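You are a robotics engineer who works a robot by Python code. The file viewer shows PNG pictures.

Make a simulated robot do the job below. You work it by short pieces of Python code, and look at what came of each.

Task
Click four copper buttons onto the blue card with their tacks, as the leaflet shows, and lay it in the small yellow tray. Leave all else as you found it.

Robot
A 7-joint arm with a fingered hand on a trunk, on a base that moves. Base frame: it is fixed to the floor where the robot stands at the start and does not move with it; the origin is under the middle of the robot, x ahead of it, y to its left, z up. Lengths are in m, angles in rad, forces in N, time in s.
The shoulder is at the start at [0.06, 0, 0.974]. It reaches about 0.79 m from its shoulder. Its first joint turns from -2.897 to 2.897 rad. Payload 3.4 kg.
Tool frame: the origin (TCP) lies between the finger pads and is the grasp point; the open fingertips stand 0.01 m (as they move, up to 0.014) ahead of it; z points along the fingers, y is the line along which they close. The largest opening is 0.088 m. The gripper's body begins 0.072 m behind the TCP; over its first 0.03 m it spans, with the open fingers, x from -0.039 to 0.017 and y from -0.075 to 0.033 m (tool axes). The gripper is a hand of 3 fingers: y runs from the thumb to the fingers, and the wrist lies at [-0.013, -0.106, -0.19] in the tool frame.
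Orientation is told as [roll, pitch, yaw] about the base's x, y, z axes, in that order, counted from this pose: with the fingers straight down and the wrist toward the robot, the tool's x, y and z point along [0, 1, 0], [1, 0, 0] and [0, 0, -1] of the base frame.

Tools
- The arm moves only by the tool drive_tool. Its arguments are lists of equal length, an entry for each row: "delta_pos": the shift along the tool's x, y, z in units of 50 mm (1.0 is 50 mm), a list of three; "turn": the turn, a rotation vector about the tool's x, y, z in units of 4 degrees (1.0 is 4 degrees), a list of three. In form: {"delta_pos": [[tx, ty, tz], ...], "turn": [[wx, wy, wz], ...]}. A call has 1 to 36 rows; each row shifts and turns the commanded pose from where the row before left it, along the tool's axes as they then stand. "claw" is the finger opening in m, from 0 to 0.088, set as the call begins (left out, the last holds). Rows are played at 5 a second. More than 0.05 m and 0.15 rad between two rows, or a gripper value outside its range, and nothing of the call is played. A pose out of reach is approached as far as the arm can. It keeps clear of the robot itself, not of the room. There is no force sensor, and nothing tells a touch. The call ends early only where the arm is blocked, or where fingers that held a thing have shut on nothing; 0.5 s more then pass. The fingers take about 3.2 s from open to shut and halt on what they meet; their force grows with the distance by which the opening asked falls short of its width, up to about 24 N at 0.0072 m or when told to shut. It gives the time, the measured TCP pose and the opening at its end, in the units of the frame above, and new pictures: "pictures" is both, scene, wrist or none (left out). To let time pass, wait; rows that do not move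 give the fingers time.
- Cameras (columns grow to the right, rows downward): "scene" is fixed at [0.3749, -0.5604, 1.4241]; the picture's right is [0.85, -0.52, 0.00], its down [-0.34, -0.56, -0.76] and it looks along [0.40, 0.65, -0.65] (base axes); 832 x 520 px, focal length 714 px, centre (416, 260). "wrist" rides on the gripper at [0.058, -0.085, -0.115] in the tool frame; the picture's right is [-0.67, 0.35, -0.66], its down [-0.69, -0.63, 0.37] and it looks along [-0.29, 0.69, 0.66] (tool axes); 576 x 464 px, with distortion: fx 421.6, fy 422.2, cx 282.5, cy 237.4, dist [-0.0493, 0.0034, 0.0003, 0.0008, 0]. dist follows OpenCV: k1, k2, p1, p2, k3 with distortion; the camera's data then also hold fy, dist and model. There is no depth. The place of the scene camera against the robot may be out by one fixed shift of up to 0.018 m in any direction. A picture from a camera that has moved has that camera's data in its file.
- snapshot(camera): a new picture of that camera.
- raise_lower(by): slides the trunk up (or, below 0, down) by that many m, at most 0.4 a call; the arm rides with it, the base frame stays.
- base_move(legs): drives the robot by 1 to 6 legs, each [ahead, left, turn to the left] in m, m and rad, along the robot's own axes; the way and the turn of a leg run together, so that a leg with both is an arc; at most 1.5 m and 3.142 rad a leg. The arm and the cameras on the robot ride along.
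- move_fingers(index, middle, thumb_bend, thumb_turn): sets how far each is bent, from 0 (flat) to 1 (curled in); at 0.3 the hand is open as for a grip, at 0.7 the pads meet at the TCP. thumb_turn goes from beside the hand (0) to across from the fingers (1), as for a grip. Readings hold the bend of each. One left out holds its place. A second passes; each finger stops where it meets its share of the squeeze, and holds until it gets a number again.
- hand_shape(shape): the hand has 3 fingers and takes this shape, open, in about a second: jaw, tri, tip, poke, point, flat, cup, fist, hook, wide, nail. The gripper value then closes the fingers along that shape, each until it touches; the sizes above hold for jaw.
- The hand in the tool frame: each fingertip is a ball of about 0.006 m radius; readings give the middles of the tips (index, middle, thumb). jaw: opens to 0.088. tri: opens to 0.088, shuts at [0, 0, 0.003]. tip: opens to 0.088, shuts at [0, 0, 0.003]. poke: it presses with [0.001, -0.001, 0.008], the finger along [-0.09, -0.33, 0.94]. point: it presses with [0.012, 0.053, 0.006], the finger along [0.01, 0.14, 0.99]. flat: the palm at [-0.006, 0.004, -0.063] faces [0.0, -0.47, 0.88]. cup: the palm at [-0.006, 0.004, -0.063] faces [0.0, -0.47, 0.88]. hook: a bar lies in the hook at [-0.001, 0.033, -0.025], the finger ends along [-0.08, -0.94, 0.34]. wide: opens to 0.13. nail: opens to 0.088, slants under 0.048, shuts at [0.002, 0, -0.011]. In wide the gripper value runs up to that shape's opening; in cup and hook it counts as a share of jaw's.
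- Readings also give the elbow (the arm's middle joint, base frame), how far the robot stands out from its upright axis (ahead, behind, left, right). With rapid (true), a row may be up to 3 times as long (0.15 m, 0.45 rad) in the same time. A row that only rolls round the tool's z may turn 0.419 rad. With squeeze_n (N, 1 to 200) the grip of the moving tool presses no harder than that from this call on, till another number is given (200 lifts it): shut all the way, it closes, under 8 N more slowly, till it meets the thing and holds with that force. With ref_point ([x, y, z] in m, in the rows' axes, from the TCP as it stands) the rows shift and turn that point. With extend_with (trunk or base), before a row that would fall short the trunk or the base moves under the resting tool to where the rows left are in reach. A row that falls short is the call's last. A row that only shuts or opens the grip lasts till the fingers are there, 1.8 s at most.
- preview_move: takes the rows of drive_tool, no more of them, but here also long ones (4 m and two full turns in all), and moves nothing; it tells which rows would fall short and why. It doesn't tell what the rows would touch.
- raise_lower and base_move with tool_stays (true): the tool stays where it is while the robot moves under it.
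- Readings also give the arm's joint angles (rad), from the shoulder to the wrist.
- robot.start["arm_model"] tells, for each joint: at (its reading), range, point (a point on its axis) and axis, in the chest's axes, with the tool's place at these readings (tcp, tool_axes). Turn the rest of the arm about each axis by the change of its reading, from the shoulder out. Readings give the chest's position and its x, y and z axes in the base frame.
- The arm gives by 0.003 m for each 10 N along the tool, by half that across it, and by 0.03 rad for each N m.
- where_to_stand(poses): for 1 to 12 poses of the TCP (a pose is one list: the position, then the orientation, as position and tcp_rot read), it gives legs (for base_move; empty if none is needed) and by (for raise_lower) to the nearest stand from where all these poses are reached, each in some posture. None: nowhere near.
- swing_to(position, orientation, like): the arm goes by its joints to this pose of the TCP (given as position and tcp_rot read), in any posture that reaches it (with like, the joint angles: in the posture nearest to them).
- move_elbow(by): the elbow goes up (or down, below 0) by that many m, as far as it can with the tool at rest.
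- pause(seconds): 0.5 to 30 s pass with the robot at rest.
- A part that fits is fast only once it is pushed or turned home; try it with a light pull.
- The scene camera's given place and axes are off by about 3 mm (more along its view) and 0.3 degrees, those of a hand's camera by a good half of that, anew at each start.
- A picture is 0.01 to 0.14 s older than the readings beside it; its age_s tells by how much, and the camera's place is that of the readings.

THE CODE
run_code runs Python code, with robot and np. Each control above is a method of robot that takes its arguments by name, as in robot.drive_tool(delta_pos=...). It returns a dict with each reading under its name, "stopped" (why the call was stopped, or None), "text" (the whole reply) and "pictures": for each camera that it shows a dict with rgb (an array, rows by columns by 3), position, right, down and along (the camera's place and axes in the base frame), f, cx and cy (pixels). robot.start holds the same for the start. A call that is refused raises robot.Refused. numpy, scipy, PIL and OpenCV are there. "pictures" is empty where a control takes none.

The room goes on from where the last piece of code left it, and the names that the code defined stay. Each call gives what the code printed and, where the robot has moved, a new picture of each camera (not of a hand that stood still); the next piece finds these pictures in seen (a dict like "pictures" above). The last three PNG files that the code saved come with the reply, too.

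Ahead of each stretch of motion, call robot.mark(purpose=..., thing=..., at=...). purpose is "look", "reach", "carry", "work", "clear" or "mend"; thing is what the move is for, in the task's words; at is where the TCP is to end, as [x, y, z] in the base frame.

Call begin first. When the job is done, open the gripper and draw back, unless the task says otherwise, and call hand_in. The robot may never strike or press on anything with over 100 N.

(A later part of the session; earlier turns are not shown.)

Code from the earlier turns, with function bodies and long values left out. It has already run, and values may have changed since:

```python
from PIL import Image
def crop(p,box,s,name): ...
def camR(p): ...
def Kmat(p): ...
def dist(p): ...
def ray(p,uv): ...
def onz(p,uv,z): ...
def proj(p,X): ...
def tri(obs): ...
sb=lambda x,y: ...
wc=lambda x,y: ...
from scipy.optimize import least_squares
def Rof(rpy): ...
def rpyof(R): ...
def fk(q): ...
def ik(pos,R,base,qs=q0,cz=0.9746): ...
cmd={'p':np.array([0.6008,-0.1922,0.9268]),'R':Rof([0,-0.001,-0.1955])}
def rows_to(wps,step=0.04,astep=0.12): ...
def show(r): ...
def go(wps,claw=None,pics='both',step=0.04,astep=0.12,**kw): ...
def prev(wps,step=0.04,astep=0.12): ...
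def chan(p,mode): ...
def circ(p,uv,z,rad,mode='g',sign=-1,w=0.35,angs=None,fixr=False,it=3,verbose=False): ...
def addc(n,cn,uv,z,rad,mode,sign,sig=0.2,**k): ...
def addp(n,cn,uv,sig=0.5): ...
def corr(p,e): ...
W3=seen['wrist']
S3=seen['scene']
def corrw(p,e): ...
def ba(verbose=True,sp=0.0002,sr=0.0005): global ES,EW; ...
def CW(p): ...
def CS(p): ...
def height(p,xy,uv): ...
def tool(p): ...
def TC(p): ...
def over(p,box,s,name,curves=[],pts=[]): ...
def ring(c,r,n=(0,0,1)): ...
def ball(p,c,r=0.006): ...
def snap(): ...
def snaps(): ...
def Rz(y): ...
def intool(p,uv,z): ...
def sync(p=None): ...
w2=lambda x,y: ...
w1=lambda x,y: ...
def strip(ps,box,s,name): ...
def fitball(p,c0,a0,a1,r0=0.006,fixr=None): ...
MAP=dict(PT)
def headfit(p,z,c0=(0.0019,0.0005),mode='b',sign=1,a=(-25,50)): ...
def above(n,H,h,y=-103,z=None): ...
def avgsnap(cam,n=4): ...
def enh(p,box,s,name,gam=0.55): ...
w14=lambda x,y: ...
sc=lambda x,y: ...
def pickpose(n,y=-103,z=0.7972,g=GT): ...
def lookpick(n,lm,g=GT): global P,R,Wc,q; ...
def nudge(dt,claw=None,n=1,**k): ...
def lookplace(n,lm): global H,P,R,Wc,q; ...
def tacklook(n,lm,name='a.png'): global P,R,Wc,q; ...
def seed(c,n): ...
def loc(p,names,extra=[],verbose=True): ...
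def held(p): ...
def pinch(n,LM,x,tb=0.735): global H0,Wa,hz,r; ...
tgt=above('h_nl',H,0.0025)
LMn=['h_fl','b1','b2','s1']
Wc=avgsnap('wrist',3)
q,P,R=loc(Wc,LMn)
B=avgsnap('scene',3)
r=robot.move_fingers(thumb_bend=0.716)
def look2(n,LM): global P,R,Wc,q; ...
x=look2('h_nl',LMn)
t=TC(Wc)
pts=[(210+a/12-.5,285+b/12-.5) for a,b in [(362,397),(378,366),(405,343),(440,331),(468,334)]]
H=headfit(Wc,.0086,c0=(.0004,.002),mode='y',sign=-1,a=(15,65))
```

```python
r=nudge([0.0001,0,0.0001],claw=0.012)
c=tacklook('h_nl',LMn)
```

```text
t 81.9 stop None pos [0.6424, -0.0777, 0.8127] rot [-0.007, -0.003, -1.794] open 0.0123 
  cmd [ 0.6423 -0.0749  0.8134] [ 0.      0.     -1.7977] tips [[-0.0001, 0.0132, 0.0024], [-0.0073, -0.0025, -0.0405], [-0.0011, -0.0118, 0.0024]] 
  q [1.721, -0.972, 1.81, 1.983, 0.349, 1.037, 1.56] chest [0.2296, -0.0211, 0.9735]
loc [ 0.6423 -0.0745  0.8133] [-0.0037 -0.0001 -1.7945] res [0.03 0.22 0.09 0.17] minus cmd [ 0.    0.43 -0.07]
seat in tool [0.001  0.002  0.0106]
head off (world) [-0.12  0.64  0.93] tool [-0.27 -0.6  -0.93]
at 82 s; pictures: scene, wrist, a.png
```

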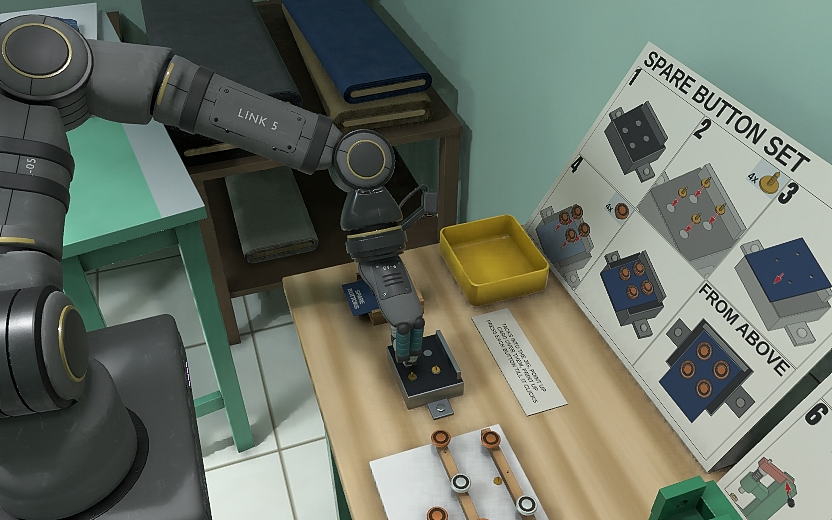

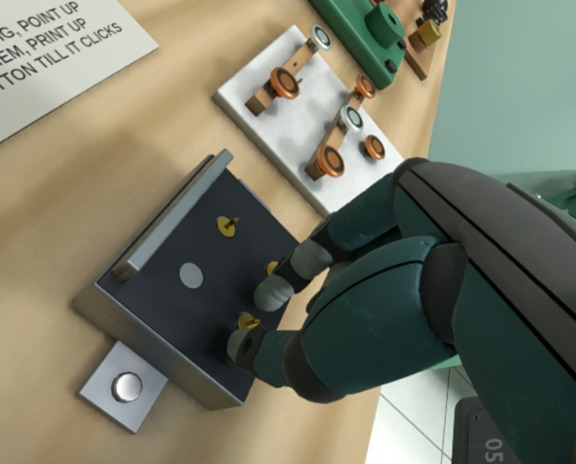

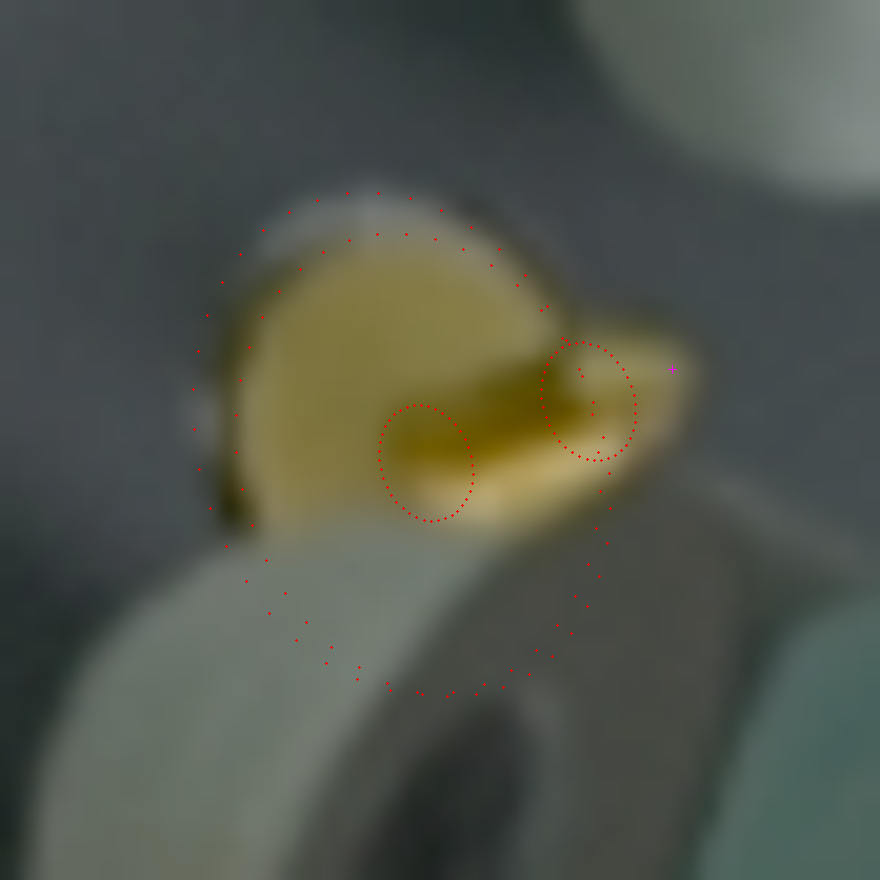

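```python
p0=cmd['p'].copy();Wb=Wc;qb=q
robot.mark(purpose='reach',thing='tack',at=[0.646,-0.253,0.798])
r=go([(p0+[0,0,0.004],None,0.004),(p0+[0,0,0.014],None,0.007),((0.628,-0.112,0.84),None,0.02)],pics=None)
Wc=avgsnap('wrist',4);q,P,R=loc(Wc,['h_fl','b1','b2','s1','b4'])
def seats(q,names,name,s=16):
    ims=[]
    for n in names:
        c=MAP[n]+[0,0,.0004];u=proj(q,c);x0,y0=int(u[0])-17,int(u[1])-19;qq=dict(q);qq['rgb']=(255*(q['rgb']/255.)**.7).astype(np.uint8)
        over(qq,(x0,y0,x0+38,y0+38),s,'/tmp/t.png',[ring(MAP[n],.0048),ring(c,.0011)],[c+[0,0,.008]]);ims.append(np.array(Image.open('/tmp/t.png')))
    while len(ims)%2:ims.append(ims[0]*0)
    Image.fromarray(np.vstack([np.hstack(ims[i:i+2]) for i in range(0,len(ims),2)])).save(name)
seats(q,['h_nl','h_nr','h_fr'],'a.png')
B=avgsnap('scene',3);enh(B,(385,335,455,395),16,'b.png')
```

```text
t 83.6 stop None pos [0.6282, -0.1134, 0.8399] rot [-0.007, -0.001, -1.794] open 0.0114 
  cmd [ 0.628 -0.112  0.84 ] [ 0.      0.     -1.7977] tips [[-0.0007, 0.0119, 0.0043], [-0.0073, -0.0025, -0.0405], [0.0006, -0.0127, 0.0034]] 
  q [1.723, -0.906, 1.71, 2.047, 0.297, 1.005, 1.468] chest [0.2298, -0.0212, 0.9735]
loc [ 0.6293 -0.1112  0.8393] [-0.0039  0.0001 -1.7942] res [0.08 0.14 0.16 0.13 0.09] minus cmd [ 1.3   0.76 -0.68]
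at 84 s; pictures: scene, wrist, t.png, a.png, b.png
```

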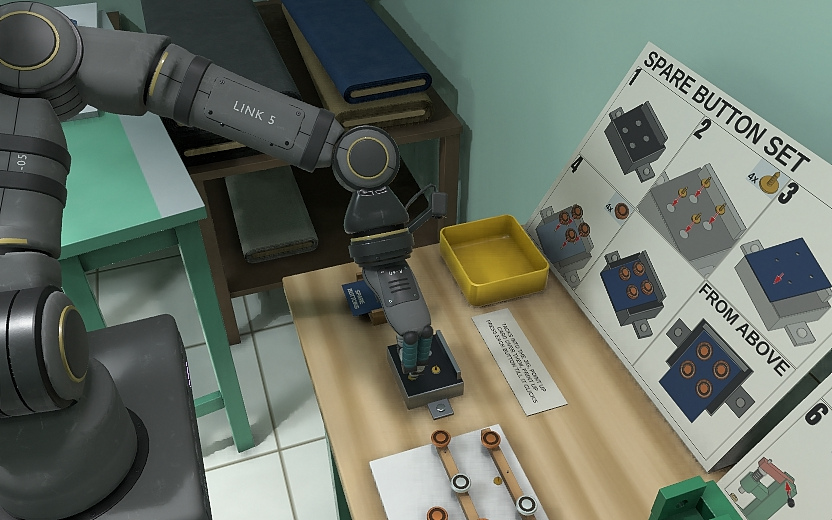

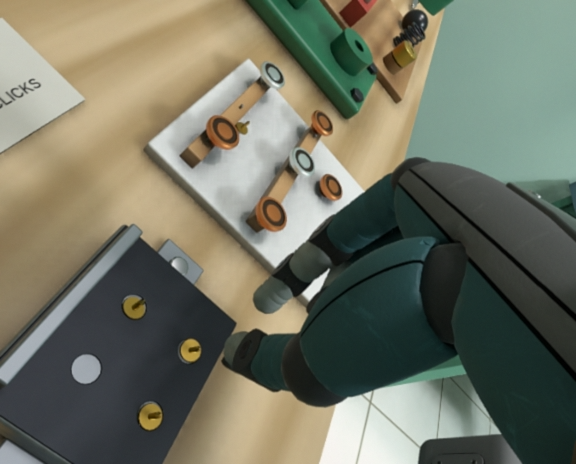

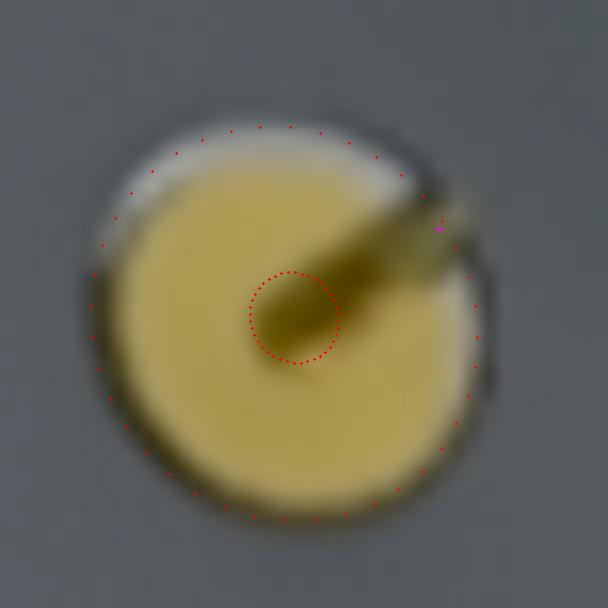

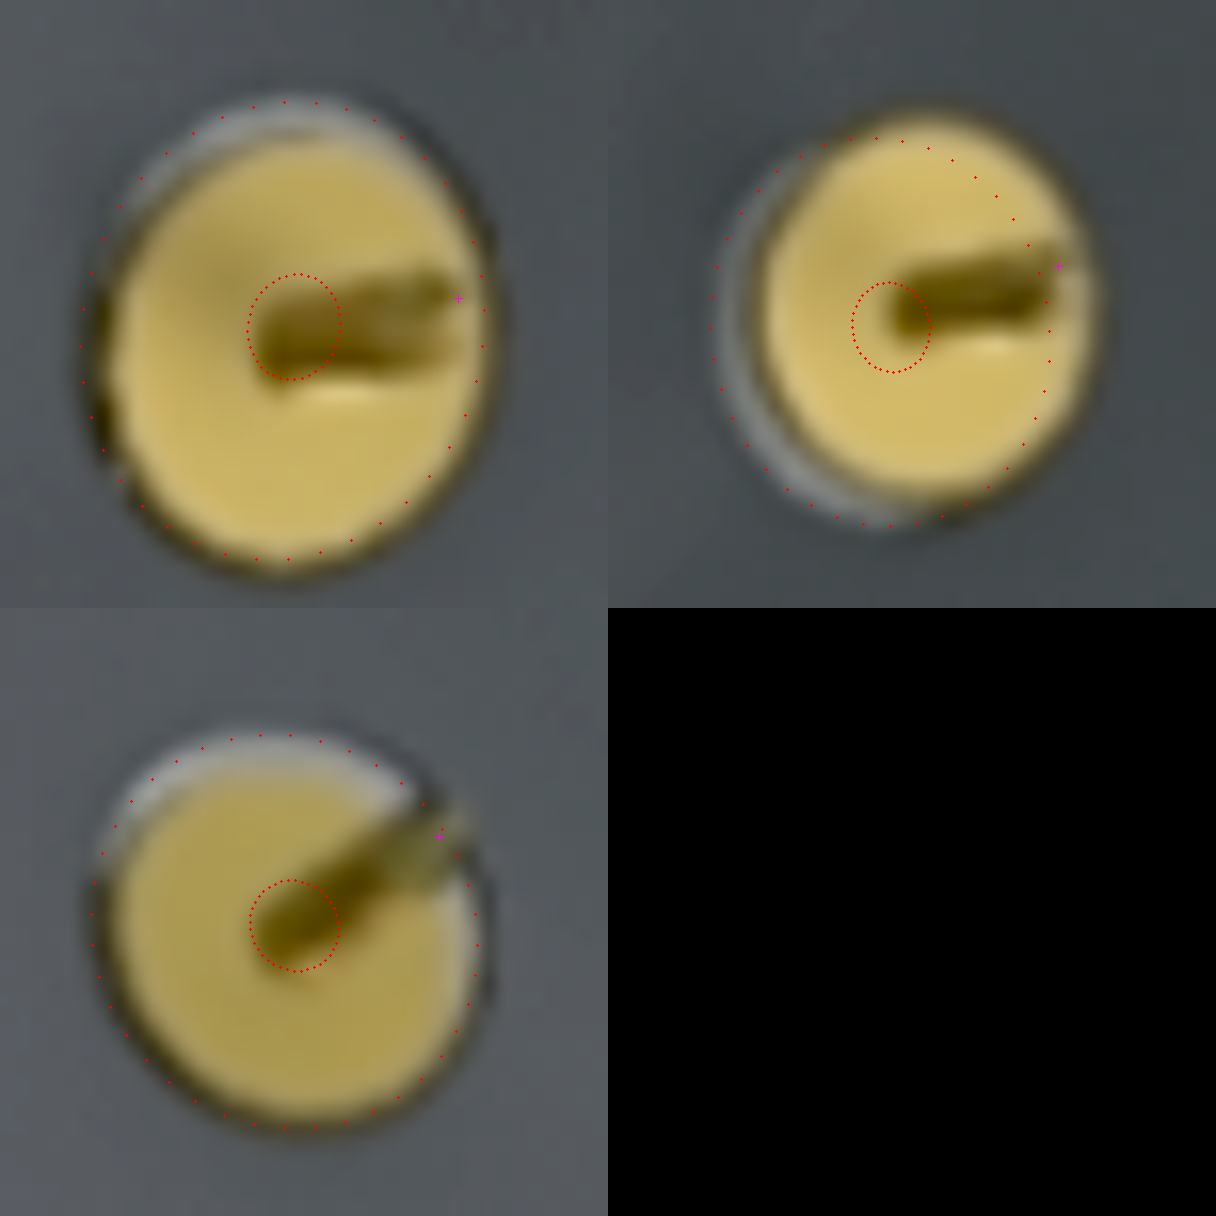

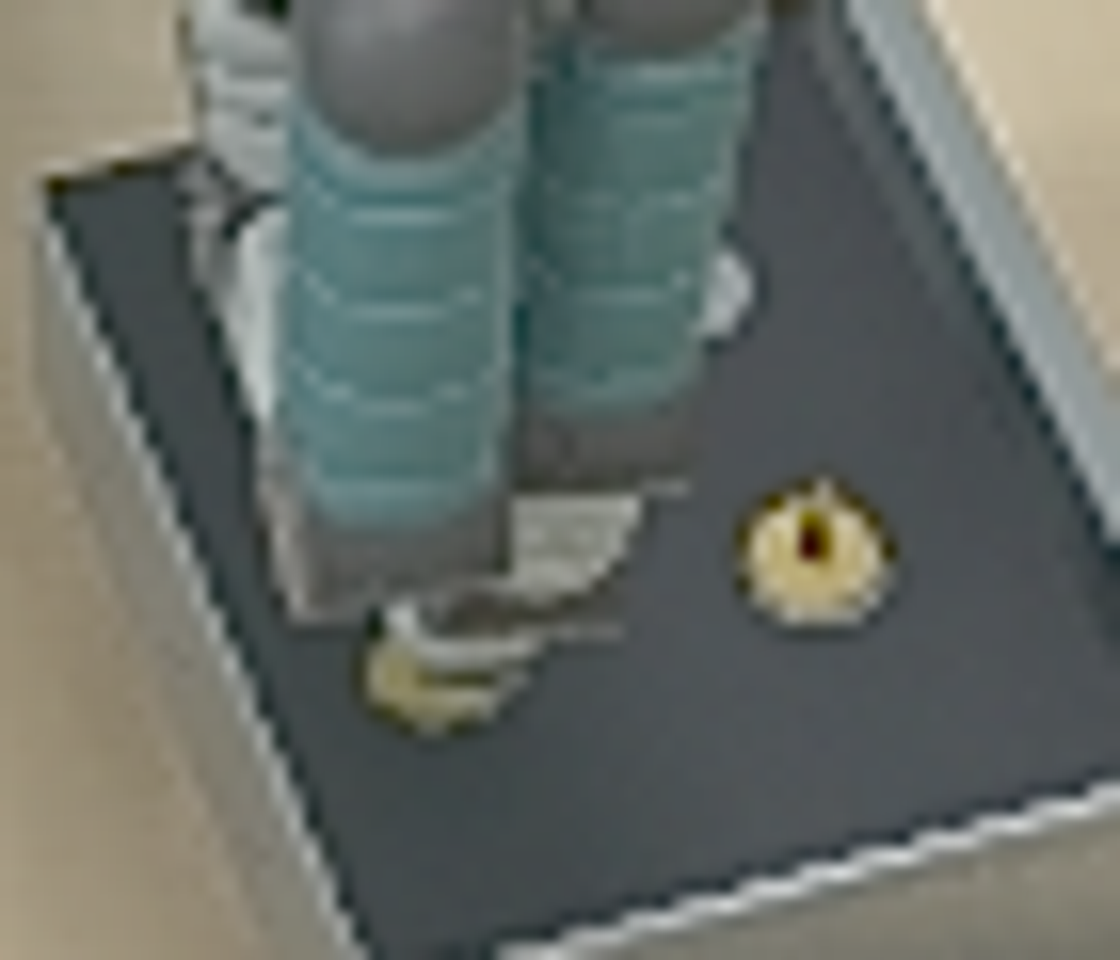

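```python
off=P-cmd['p']
a=pickpose('h_nr',z=0.8131,g=np.array([0.0030,0.0015]));b=pickpose('h_nr',z=0.8128,g=np.array([0.0024,0.0056]))
robot.mark(purpose='mend',thing='tack',at=b.tolist())
r=go([(a+[0,0,0.012],None,0.012),(a+[0,0,0.003],None,0.005),(a,None,0.002)],pics=None)
x=look2('h_nr',LMn)
```

```text
t 85.1 stop None pos [0.634, -0.1039, 0.8137] rot [-0.007, -0.003, -1.794] open 0.0115 
  cmd [ 0.6343 -0.102   0.8131] [ 0.      0.     -1.7977] tips [[-0.0007, 0.0119, 0.0043], [-0.0073, -0.0025, -0.0405], [0.0006, -0.0127, 0.0034]] 
  q [1.752, -0.953, 1.791, 2.035, 0.342, 0.976, 1.504] chest [0.2298, -0.0212, 0.9735]
loc [ 0.6342 -0.1018  0.8136] [-0.0038 -0.0018 -1.7944] res [0.02 0.11 0.02 0.11] minus cmd [-0.02  0.18  0.54]
seat in tool [0.0031 0.0017 0.0108]
at 85 s; pictures: scene, wrist, a.png
```

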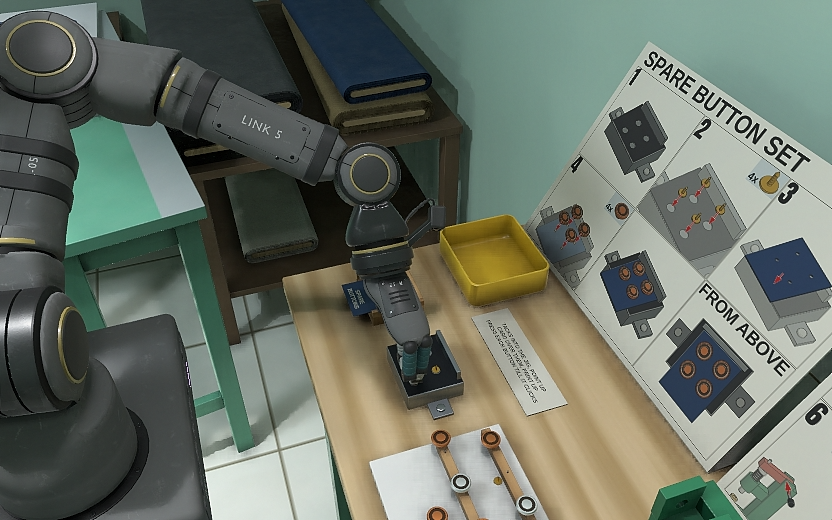

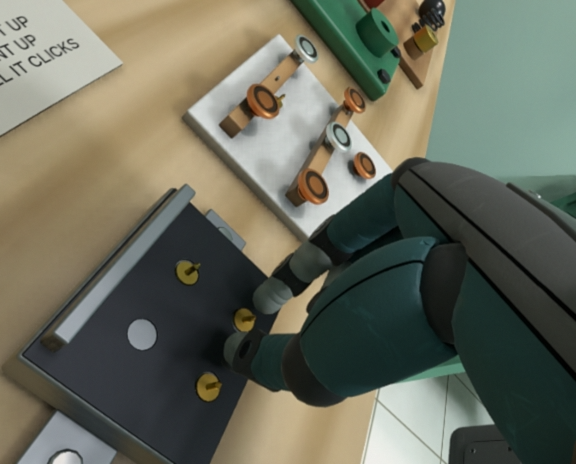

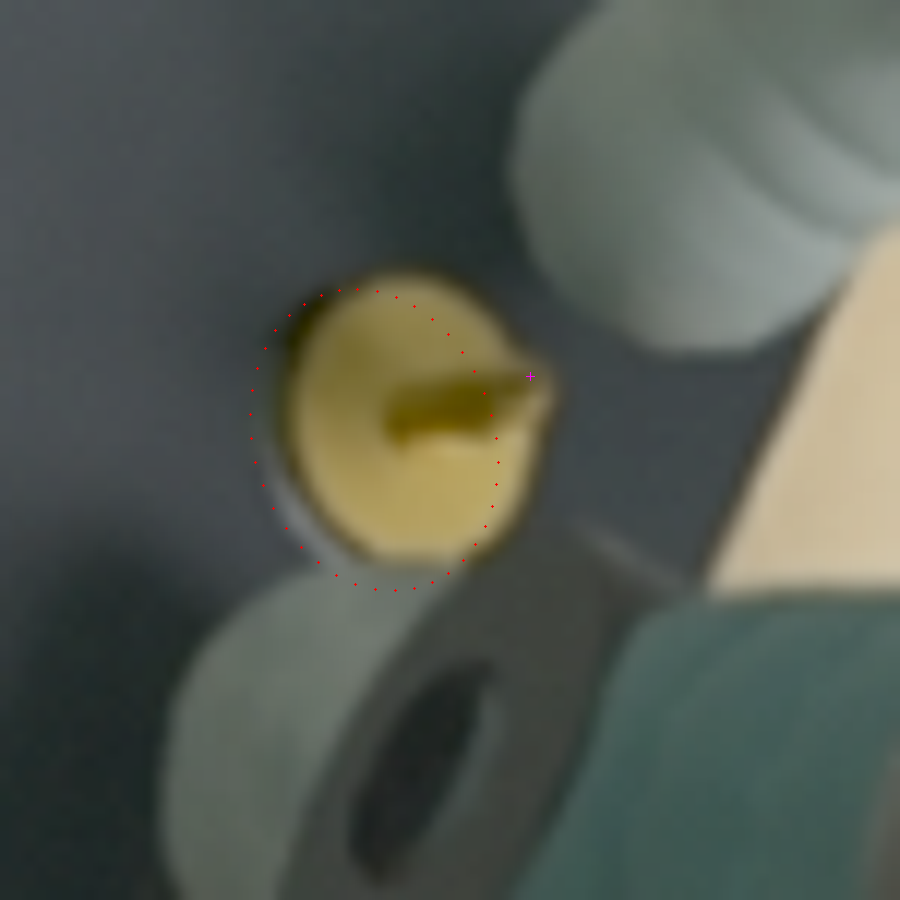

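```python
p0=cmd['p'].copy();Rm=cmd['R']
r=go([(p0+Rm@np.array([0.0002,-0.001,0.0007]),None),(p0+Rm@np.array([0.0007,-0.0036,0.0007]),None,0.0013)],pics=None)
x=look2('h_nr',LMn)
```

```text
t 86.4 stop None pos [0.6362, -0.0996, 0.8134] rot [-0.006, -0.005, -1.795] open 0.013 
  cmd [ 0.6358 -0.0986  0.8124] [ 0.      0.     -1.7977] tips [[0.0008, 0.0108, 0.0031], [-0.0072, -0.0029, -0.0391], [0.0, -0.0132, 0.0023]] 
  q [1.749, -0.958, 1.794, 2.028, 0.346, 0.984, 1.511] chest [0.2297, -0.0211, 0.9734]
loc [ 0.6357 -0.0985  0.8131] [-0.0049 -0.0024 -1.7951] res [0.04 0.31 0.2  0.08] minus cmd [-0.    0.13  0.72]
seat in tool [0.0024 0.0052 0.0103]
at 87 s; pictures: scene, wrist, a.png
```

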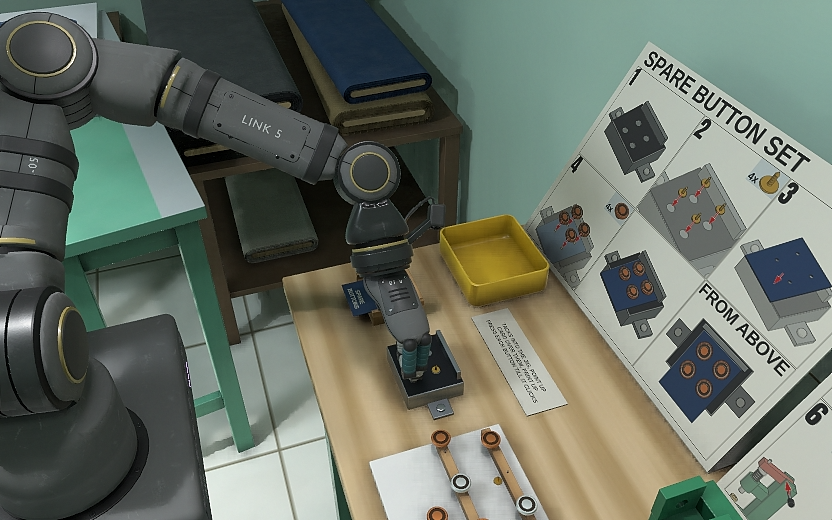

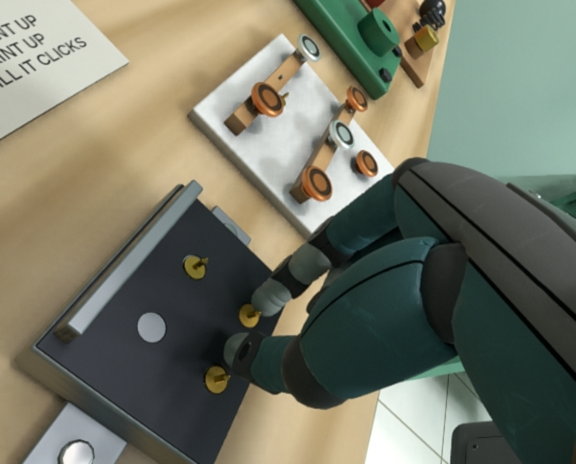

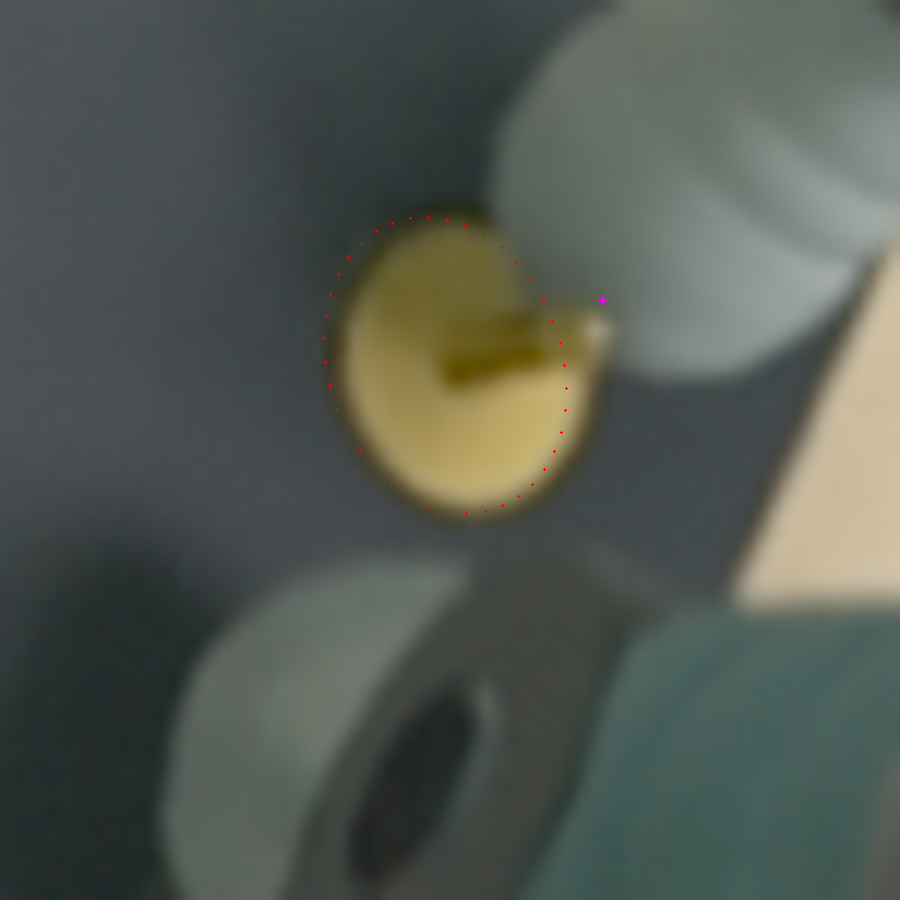

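```python
p0=cmd['p'].copy()
r=go([(p0+Rm@np.array([0,0.0025,-0.001]),None),(p0+Rm@np.array([0,0.003,-0.006]),None)],pics=None)
Wc=avgsnap('wrist',4);q,P,R=loc(Wc,LMn);seats(q,['h_nl','h_nr','h_fr'],'a.png')
```

```text
t 88.4 stop None pos [0.6349, -0.1039, 0.8177] rot [-0.006, -0.001, -1.793] open 0.012 
  cmd [ 0.6351 -0.1016  0.8184] [ 0.      0.     -1.7977] tips [[0.0001, 0.0122, 0.0032], [-0.0072, -0.0029, -0.0391], [0.0001, -0.0124, 0.0021]] 
  q [1.749, -0.949, 1.78, 2.03, 0.339, 0.988, 1.501] chest [0.2298, -0.0211, 0.9735]
loc [ 0.6352 -0.1012  0.818 ] [-0.0055  0.0006 -1.7951] res [0.11 0.18 0.13 0.08] minus cmd [ 0.12  0.34 -0.4 ]
at 88 s; pictures: scene, wrist, t.png, a.png
```

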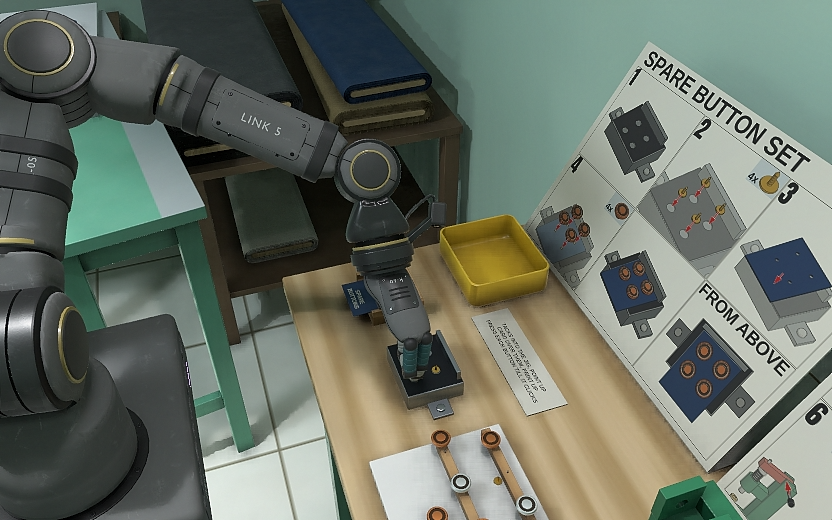

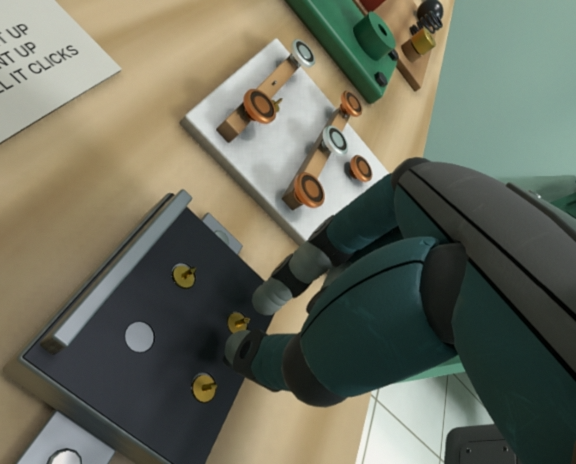

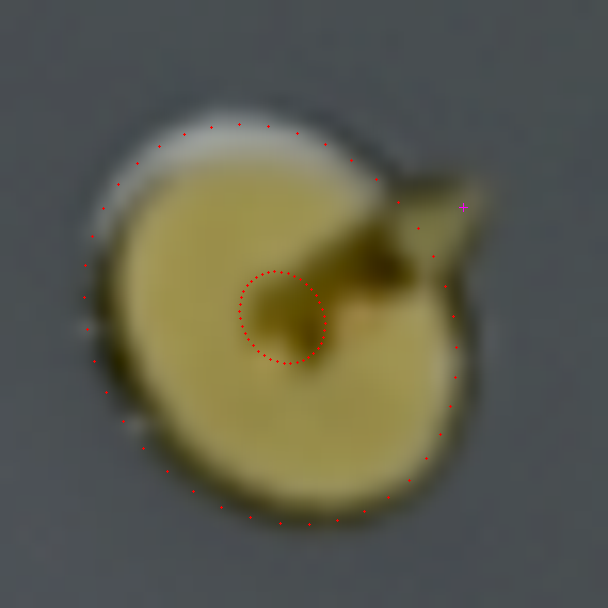

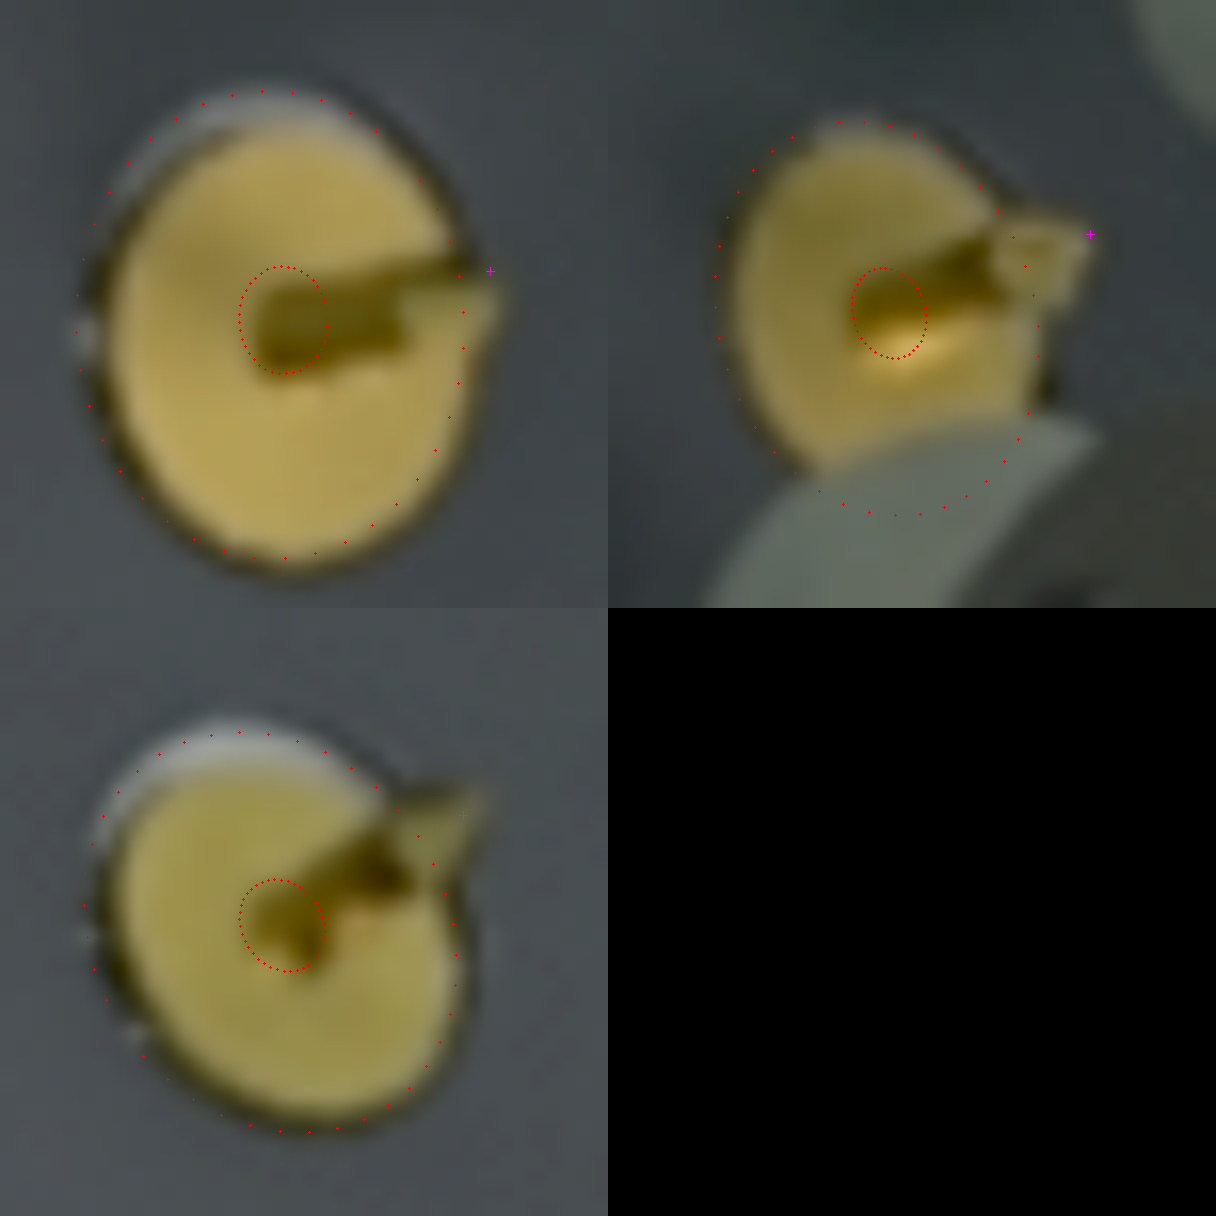

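```python
a=pickpose('h_fr',z=0.8127,g=np.array([0.0018,-0.002]));b=pickpose('h_fr',z=0.8123,g=np.array([0.0018,-0.0056]))
robot.mark(purpose='mend',thing='tack',at=b.tolist())
r=go([(a+[0,0,0.005],None,0.012),(a,None,0.0025),(b,None,0.0012)],pics=None)
x=look2('h_fr',['h_fl','b2','s2','b4'])
```

```text
t 90.8 stop None pos [0.6615, -0.1167, 0.8137] rot [-0.004, 0.001, -1.793] open 0.0137 
  cmd [ 0.6613 -0.1152  0.8123] [ 0.      0.     -1.7977] tips [[0.0001, 0.0122, 0.0032], [-0.0072, -0.0029, -0.0391], [0.0, -0.0141, 0.0038]] 
  q [1.881, -0.988, 1.836, 1.913, 0.358, 0.993, 1.475] chest [0.2297, -0.021, 0.9735]
loc [ 0.6624 -0.1154  0.8132] [-0.0027  0.0014 -1.7941] res [0.01 0.16 0.16 0.17] minus cmd [ 1.02 -0.25  0.87]
seat in tool [ 0.0008 -0.0056  0.0104]
at 91 s; pictures: scene, wrist, a.png
```

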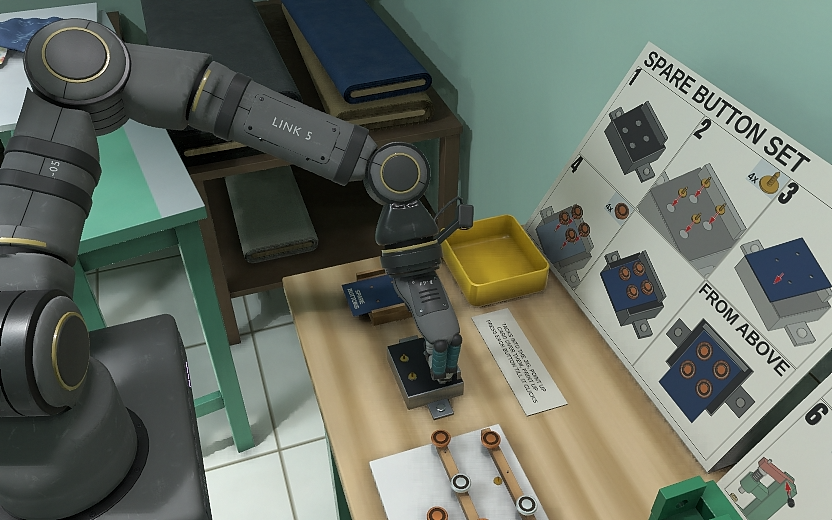

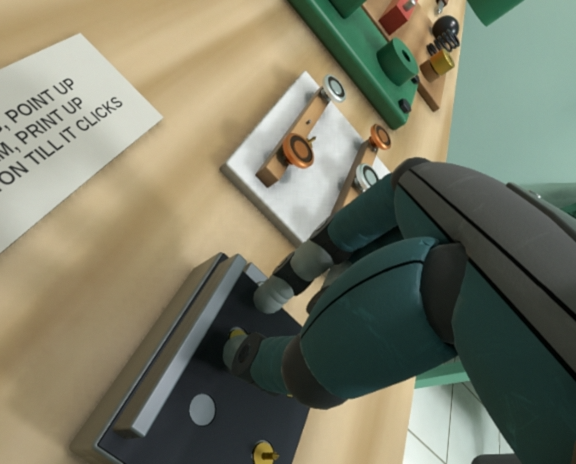

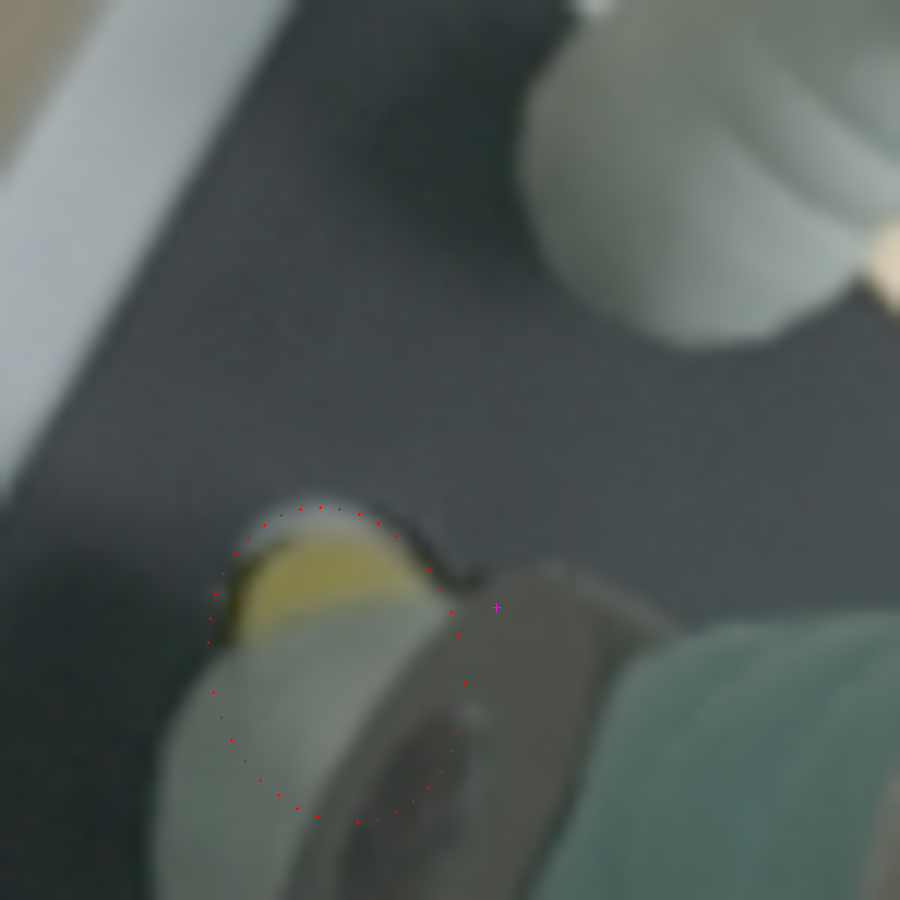

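```python
tg=cmd['p']+cmd['R']@np.array([0,0.002,-0.0002])
r=go([(tg,None,0.001)],pics=None)
x=look2('h_fr',['h_fl','b2','s2','b4'])
```

```text
t 92.1 stop None pos [0.6622, -0.1191, 0.8128] rot [-0.006, -0.001, -1.793] open 0.0137 
  cmd [ 0.6609 -0.1171  0.8125] [ 0.      0.     -1.7977] tips [[0.0001, 0.011, 0.0026], [-0.0072, -0.0029, -0.0391], [0.0001, -0.0115, 0.0022]] 
  q [1.883, -0.988, 1.836, 1.916, 0.356, 0.991, 1.471] chest [0.2298, -0.0211, 0.9735]
loc [ 0.6616 -0.1171  0.8127] [-0.0041 -0.001  -1.7938] res [0.02 0.02 0.04 0.11] minus cmd [0.76 0.   0.25]
seat in tool [ 0.0011 -0.0074  0.01  ]
at 92 s; pictures: scene, wrist, a.png
```

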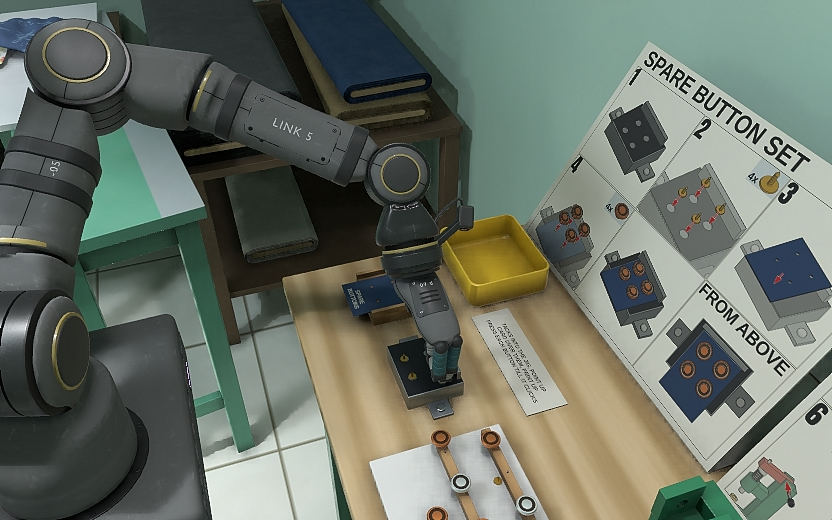

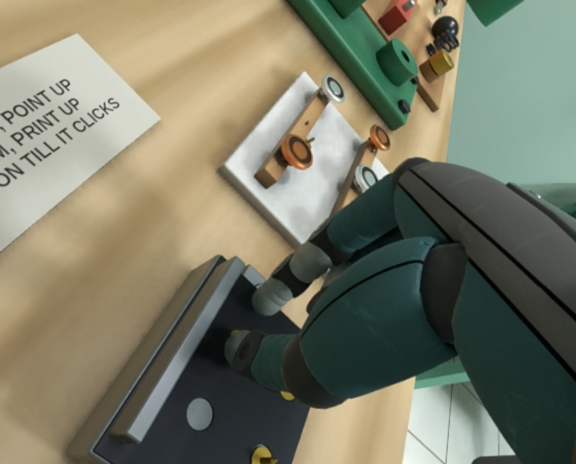

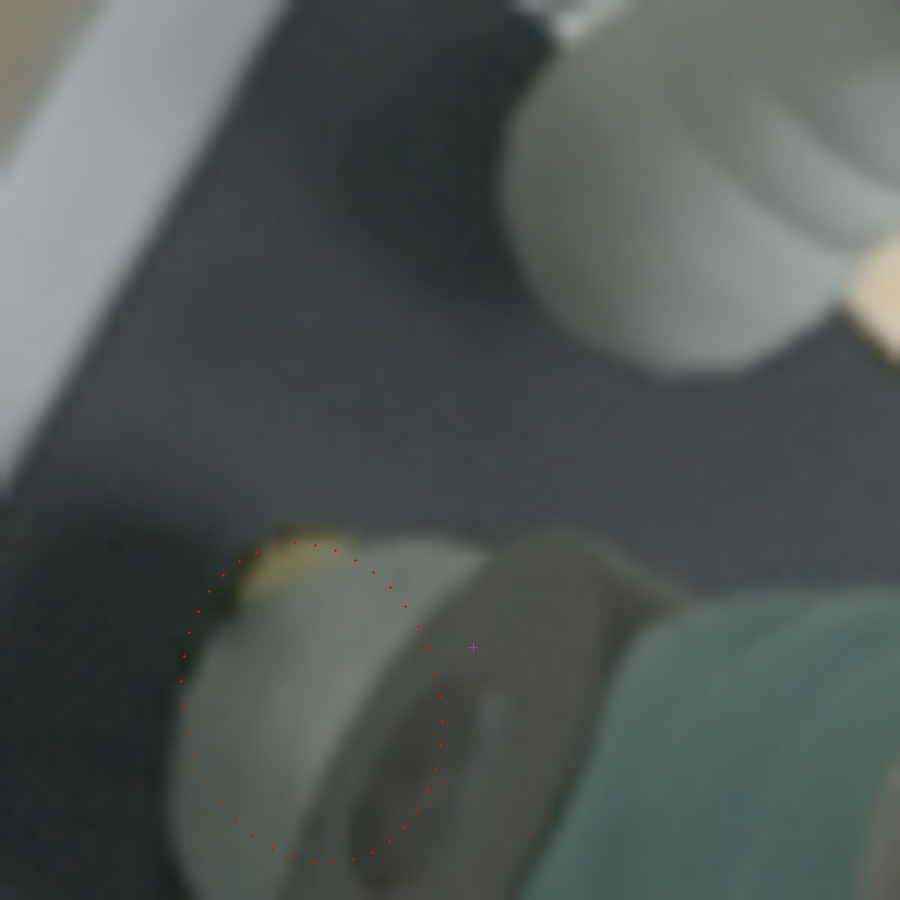

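```python
p0=cmd['p'].copy();Rm=cmd['R']
r=go([(p0+Rm@np.array([0,-0.004,-0.0012]),None,0.0011),(p0+Rm@np.array([0,-0.011,-0.007]),None,0.005)],pics=None)
Wc=avgsnap('wrist',4);q,P,R=loc(Wc,['h_fl','b2','s2','b4']);seats(q,['h_nl','h_fr'],'a.png')
```

```text
t 93.8 stop None pos [0.6629, -0.1074, 0.8185] rot [-0.006, -0.003, -1.793] open 0.0119 
  cmd [ 0.6634 -0.1064  0.8195] [ 0.      0.     -1.7977] tips [[0.0004, 0.0124, 0.0042], [-0.0072, -0.0029, -0.0391], [0.0002, -0.0122, 0.0018]] 
  q [1.859, -0.988, 1.824, 1.897, 0.353, 1.026, 1.489] chest [0.2299, -0.0212, 0.9735]
loc [ 0.6643 -0.1066  0.8189] [-0.002  -0.0013 -1.7941] res [0.02 0.18 0.09 0.17] minus cmd [ 0.95 -0.26 -0.64]
at 94 s; pictures: scene, wrist, t.png, a.png
```

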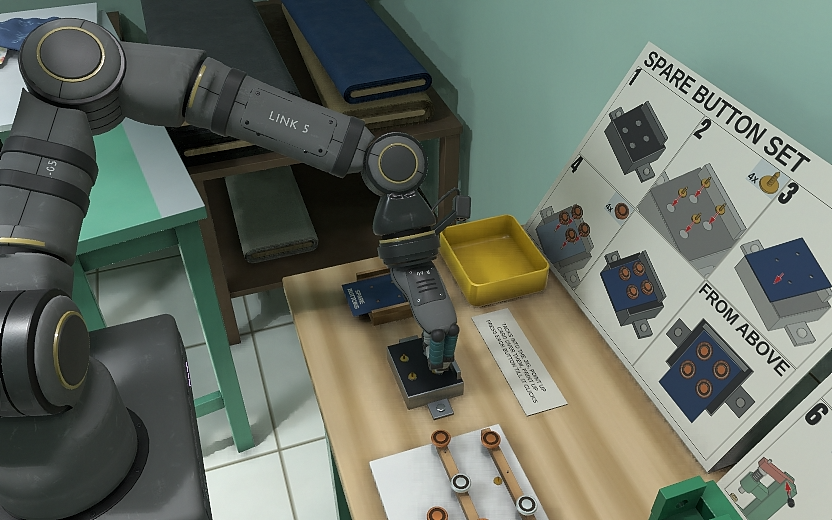

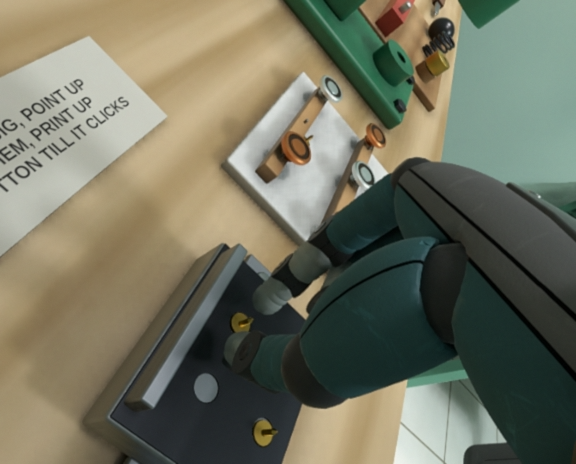

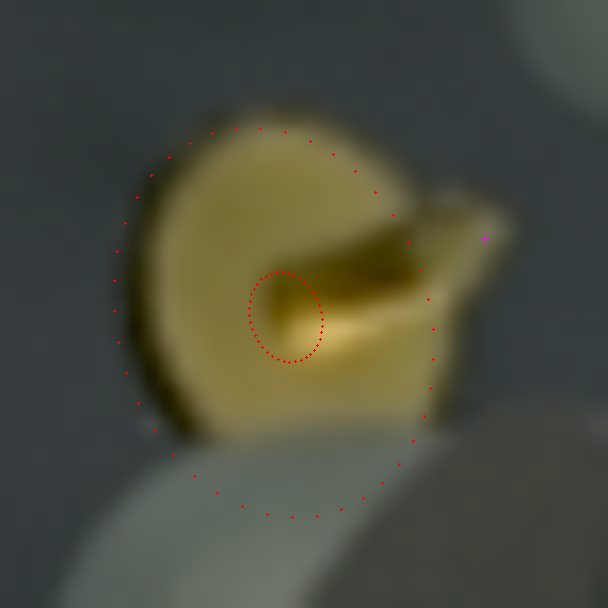

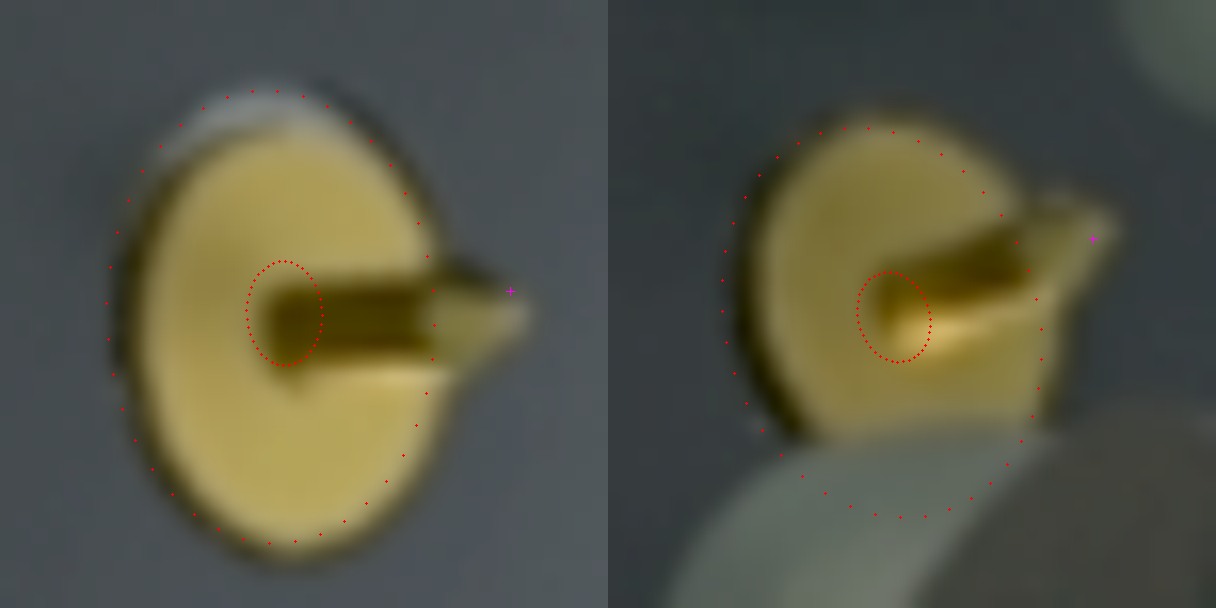

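```python
GT=np.array([0.0021,0.0003])
tgt=pickpose('t3',z=0.7980,g=GT)
robot.mark(purpose='reach',thing='tack',at=tgt.tolist())
r=go([(cmd['p']+[0,0,0.012],None,0.006),(cmd['p']+[-0.004,-0.02,0.02],None,0.03),(tgt+[0.001,0.004,0.036],None,0.03),(tgt+[0,0,0.012],None,0.008),(tgt+[0,0,0.012],None)],pics=None)
r=nudge([0,0,0],claw=0.0045)
LM3=['b2','s2']
x=lookpick('t3',LM3,GT)
s=CS(S3);P3,R3=tool(W3);o,dd=ray(s,(443,463.5));o=R3.T@(o-P3);dd=R3.T@dd;print('middle PIP',o+dd*(-0.02-o[0])/dd[0])
crop(Wc,(150,220,330,420),6,'b.png')
```

```text
t 96.7 stop None pos [0.6469, -0.2532, 0.8095] rot [-0.006, -0.001, -1.793] open 0.0119 
  cmd [ 0.6449 -0.253   0.81  ] [ 0.      0.     -1.7977] tips [[0.0004, 0.0124, 0.0042], [-0.0072, -0.0029, -0.0391], [0.0002, -0.0122, 0.0018]] 
  q [2.264, -0.944, 1.888, 1.909, 0.342, 0.766, 1.215] chest [0.23, -0.0215, 0.9738]
t 97.9 stop None pos [0.6478, -0.2536, 0.8089] rot [-0.006, -0.001, -1.793] open 0.0043 
  cmd [ 0.6449 -0.253   0.81  ] [ 0.      0.     -1.7977] tips [[0.0011, 0.0059, 0.0027], [-0.0067, -0.003, -0.0419], [0.0002, -0.0063, 0.0021]] 
  q [2.267, -0.944, 1.89, 1.906, 0.344, 0.764, 1.213] chest [0.23, -0.0215, 0.9737]
loc [ 0.6472 -0.2528  0.8092] [-0.0042 -0.0007 -1.7971] res [0.06 0.04] minus cmd [ 2.31  0.15 -0.77]
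tack in tool [-0.      0.001   0.0207]
middle PIP [-0.02    0.0243 -0.0328]
at 98 s; pictures: scene, wrist, a.png, b.png
```

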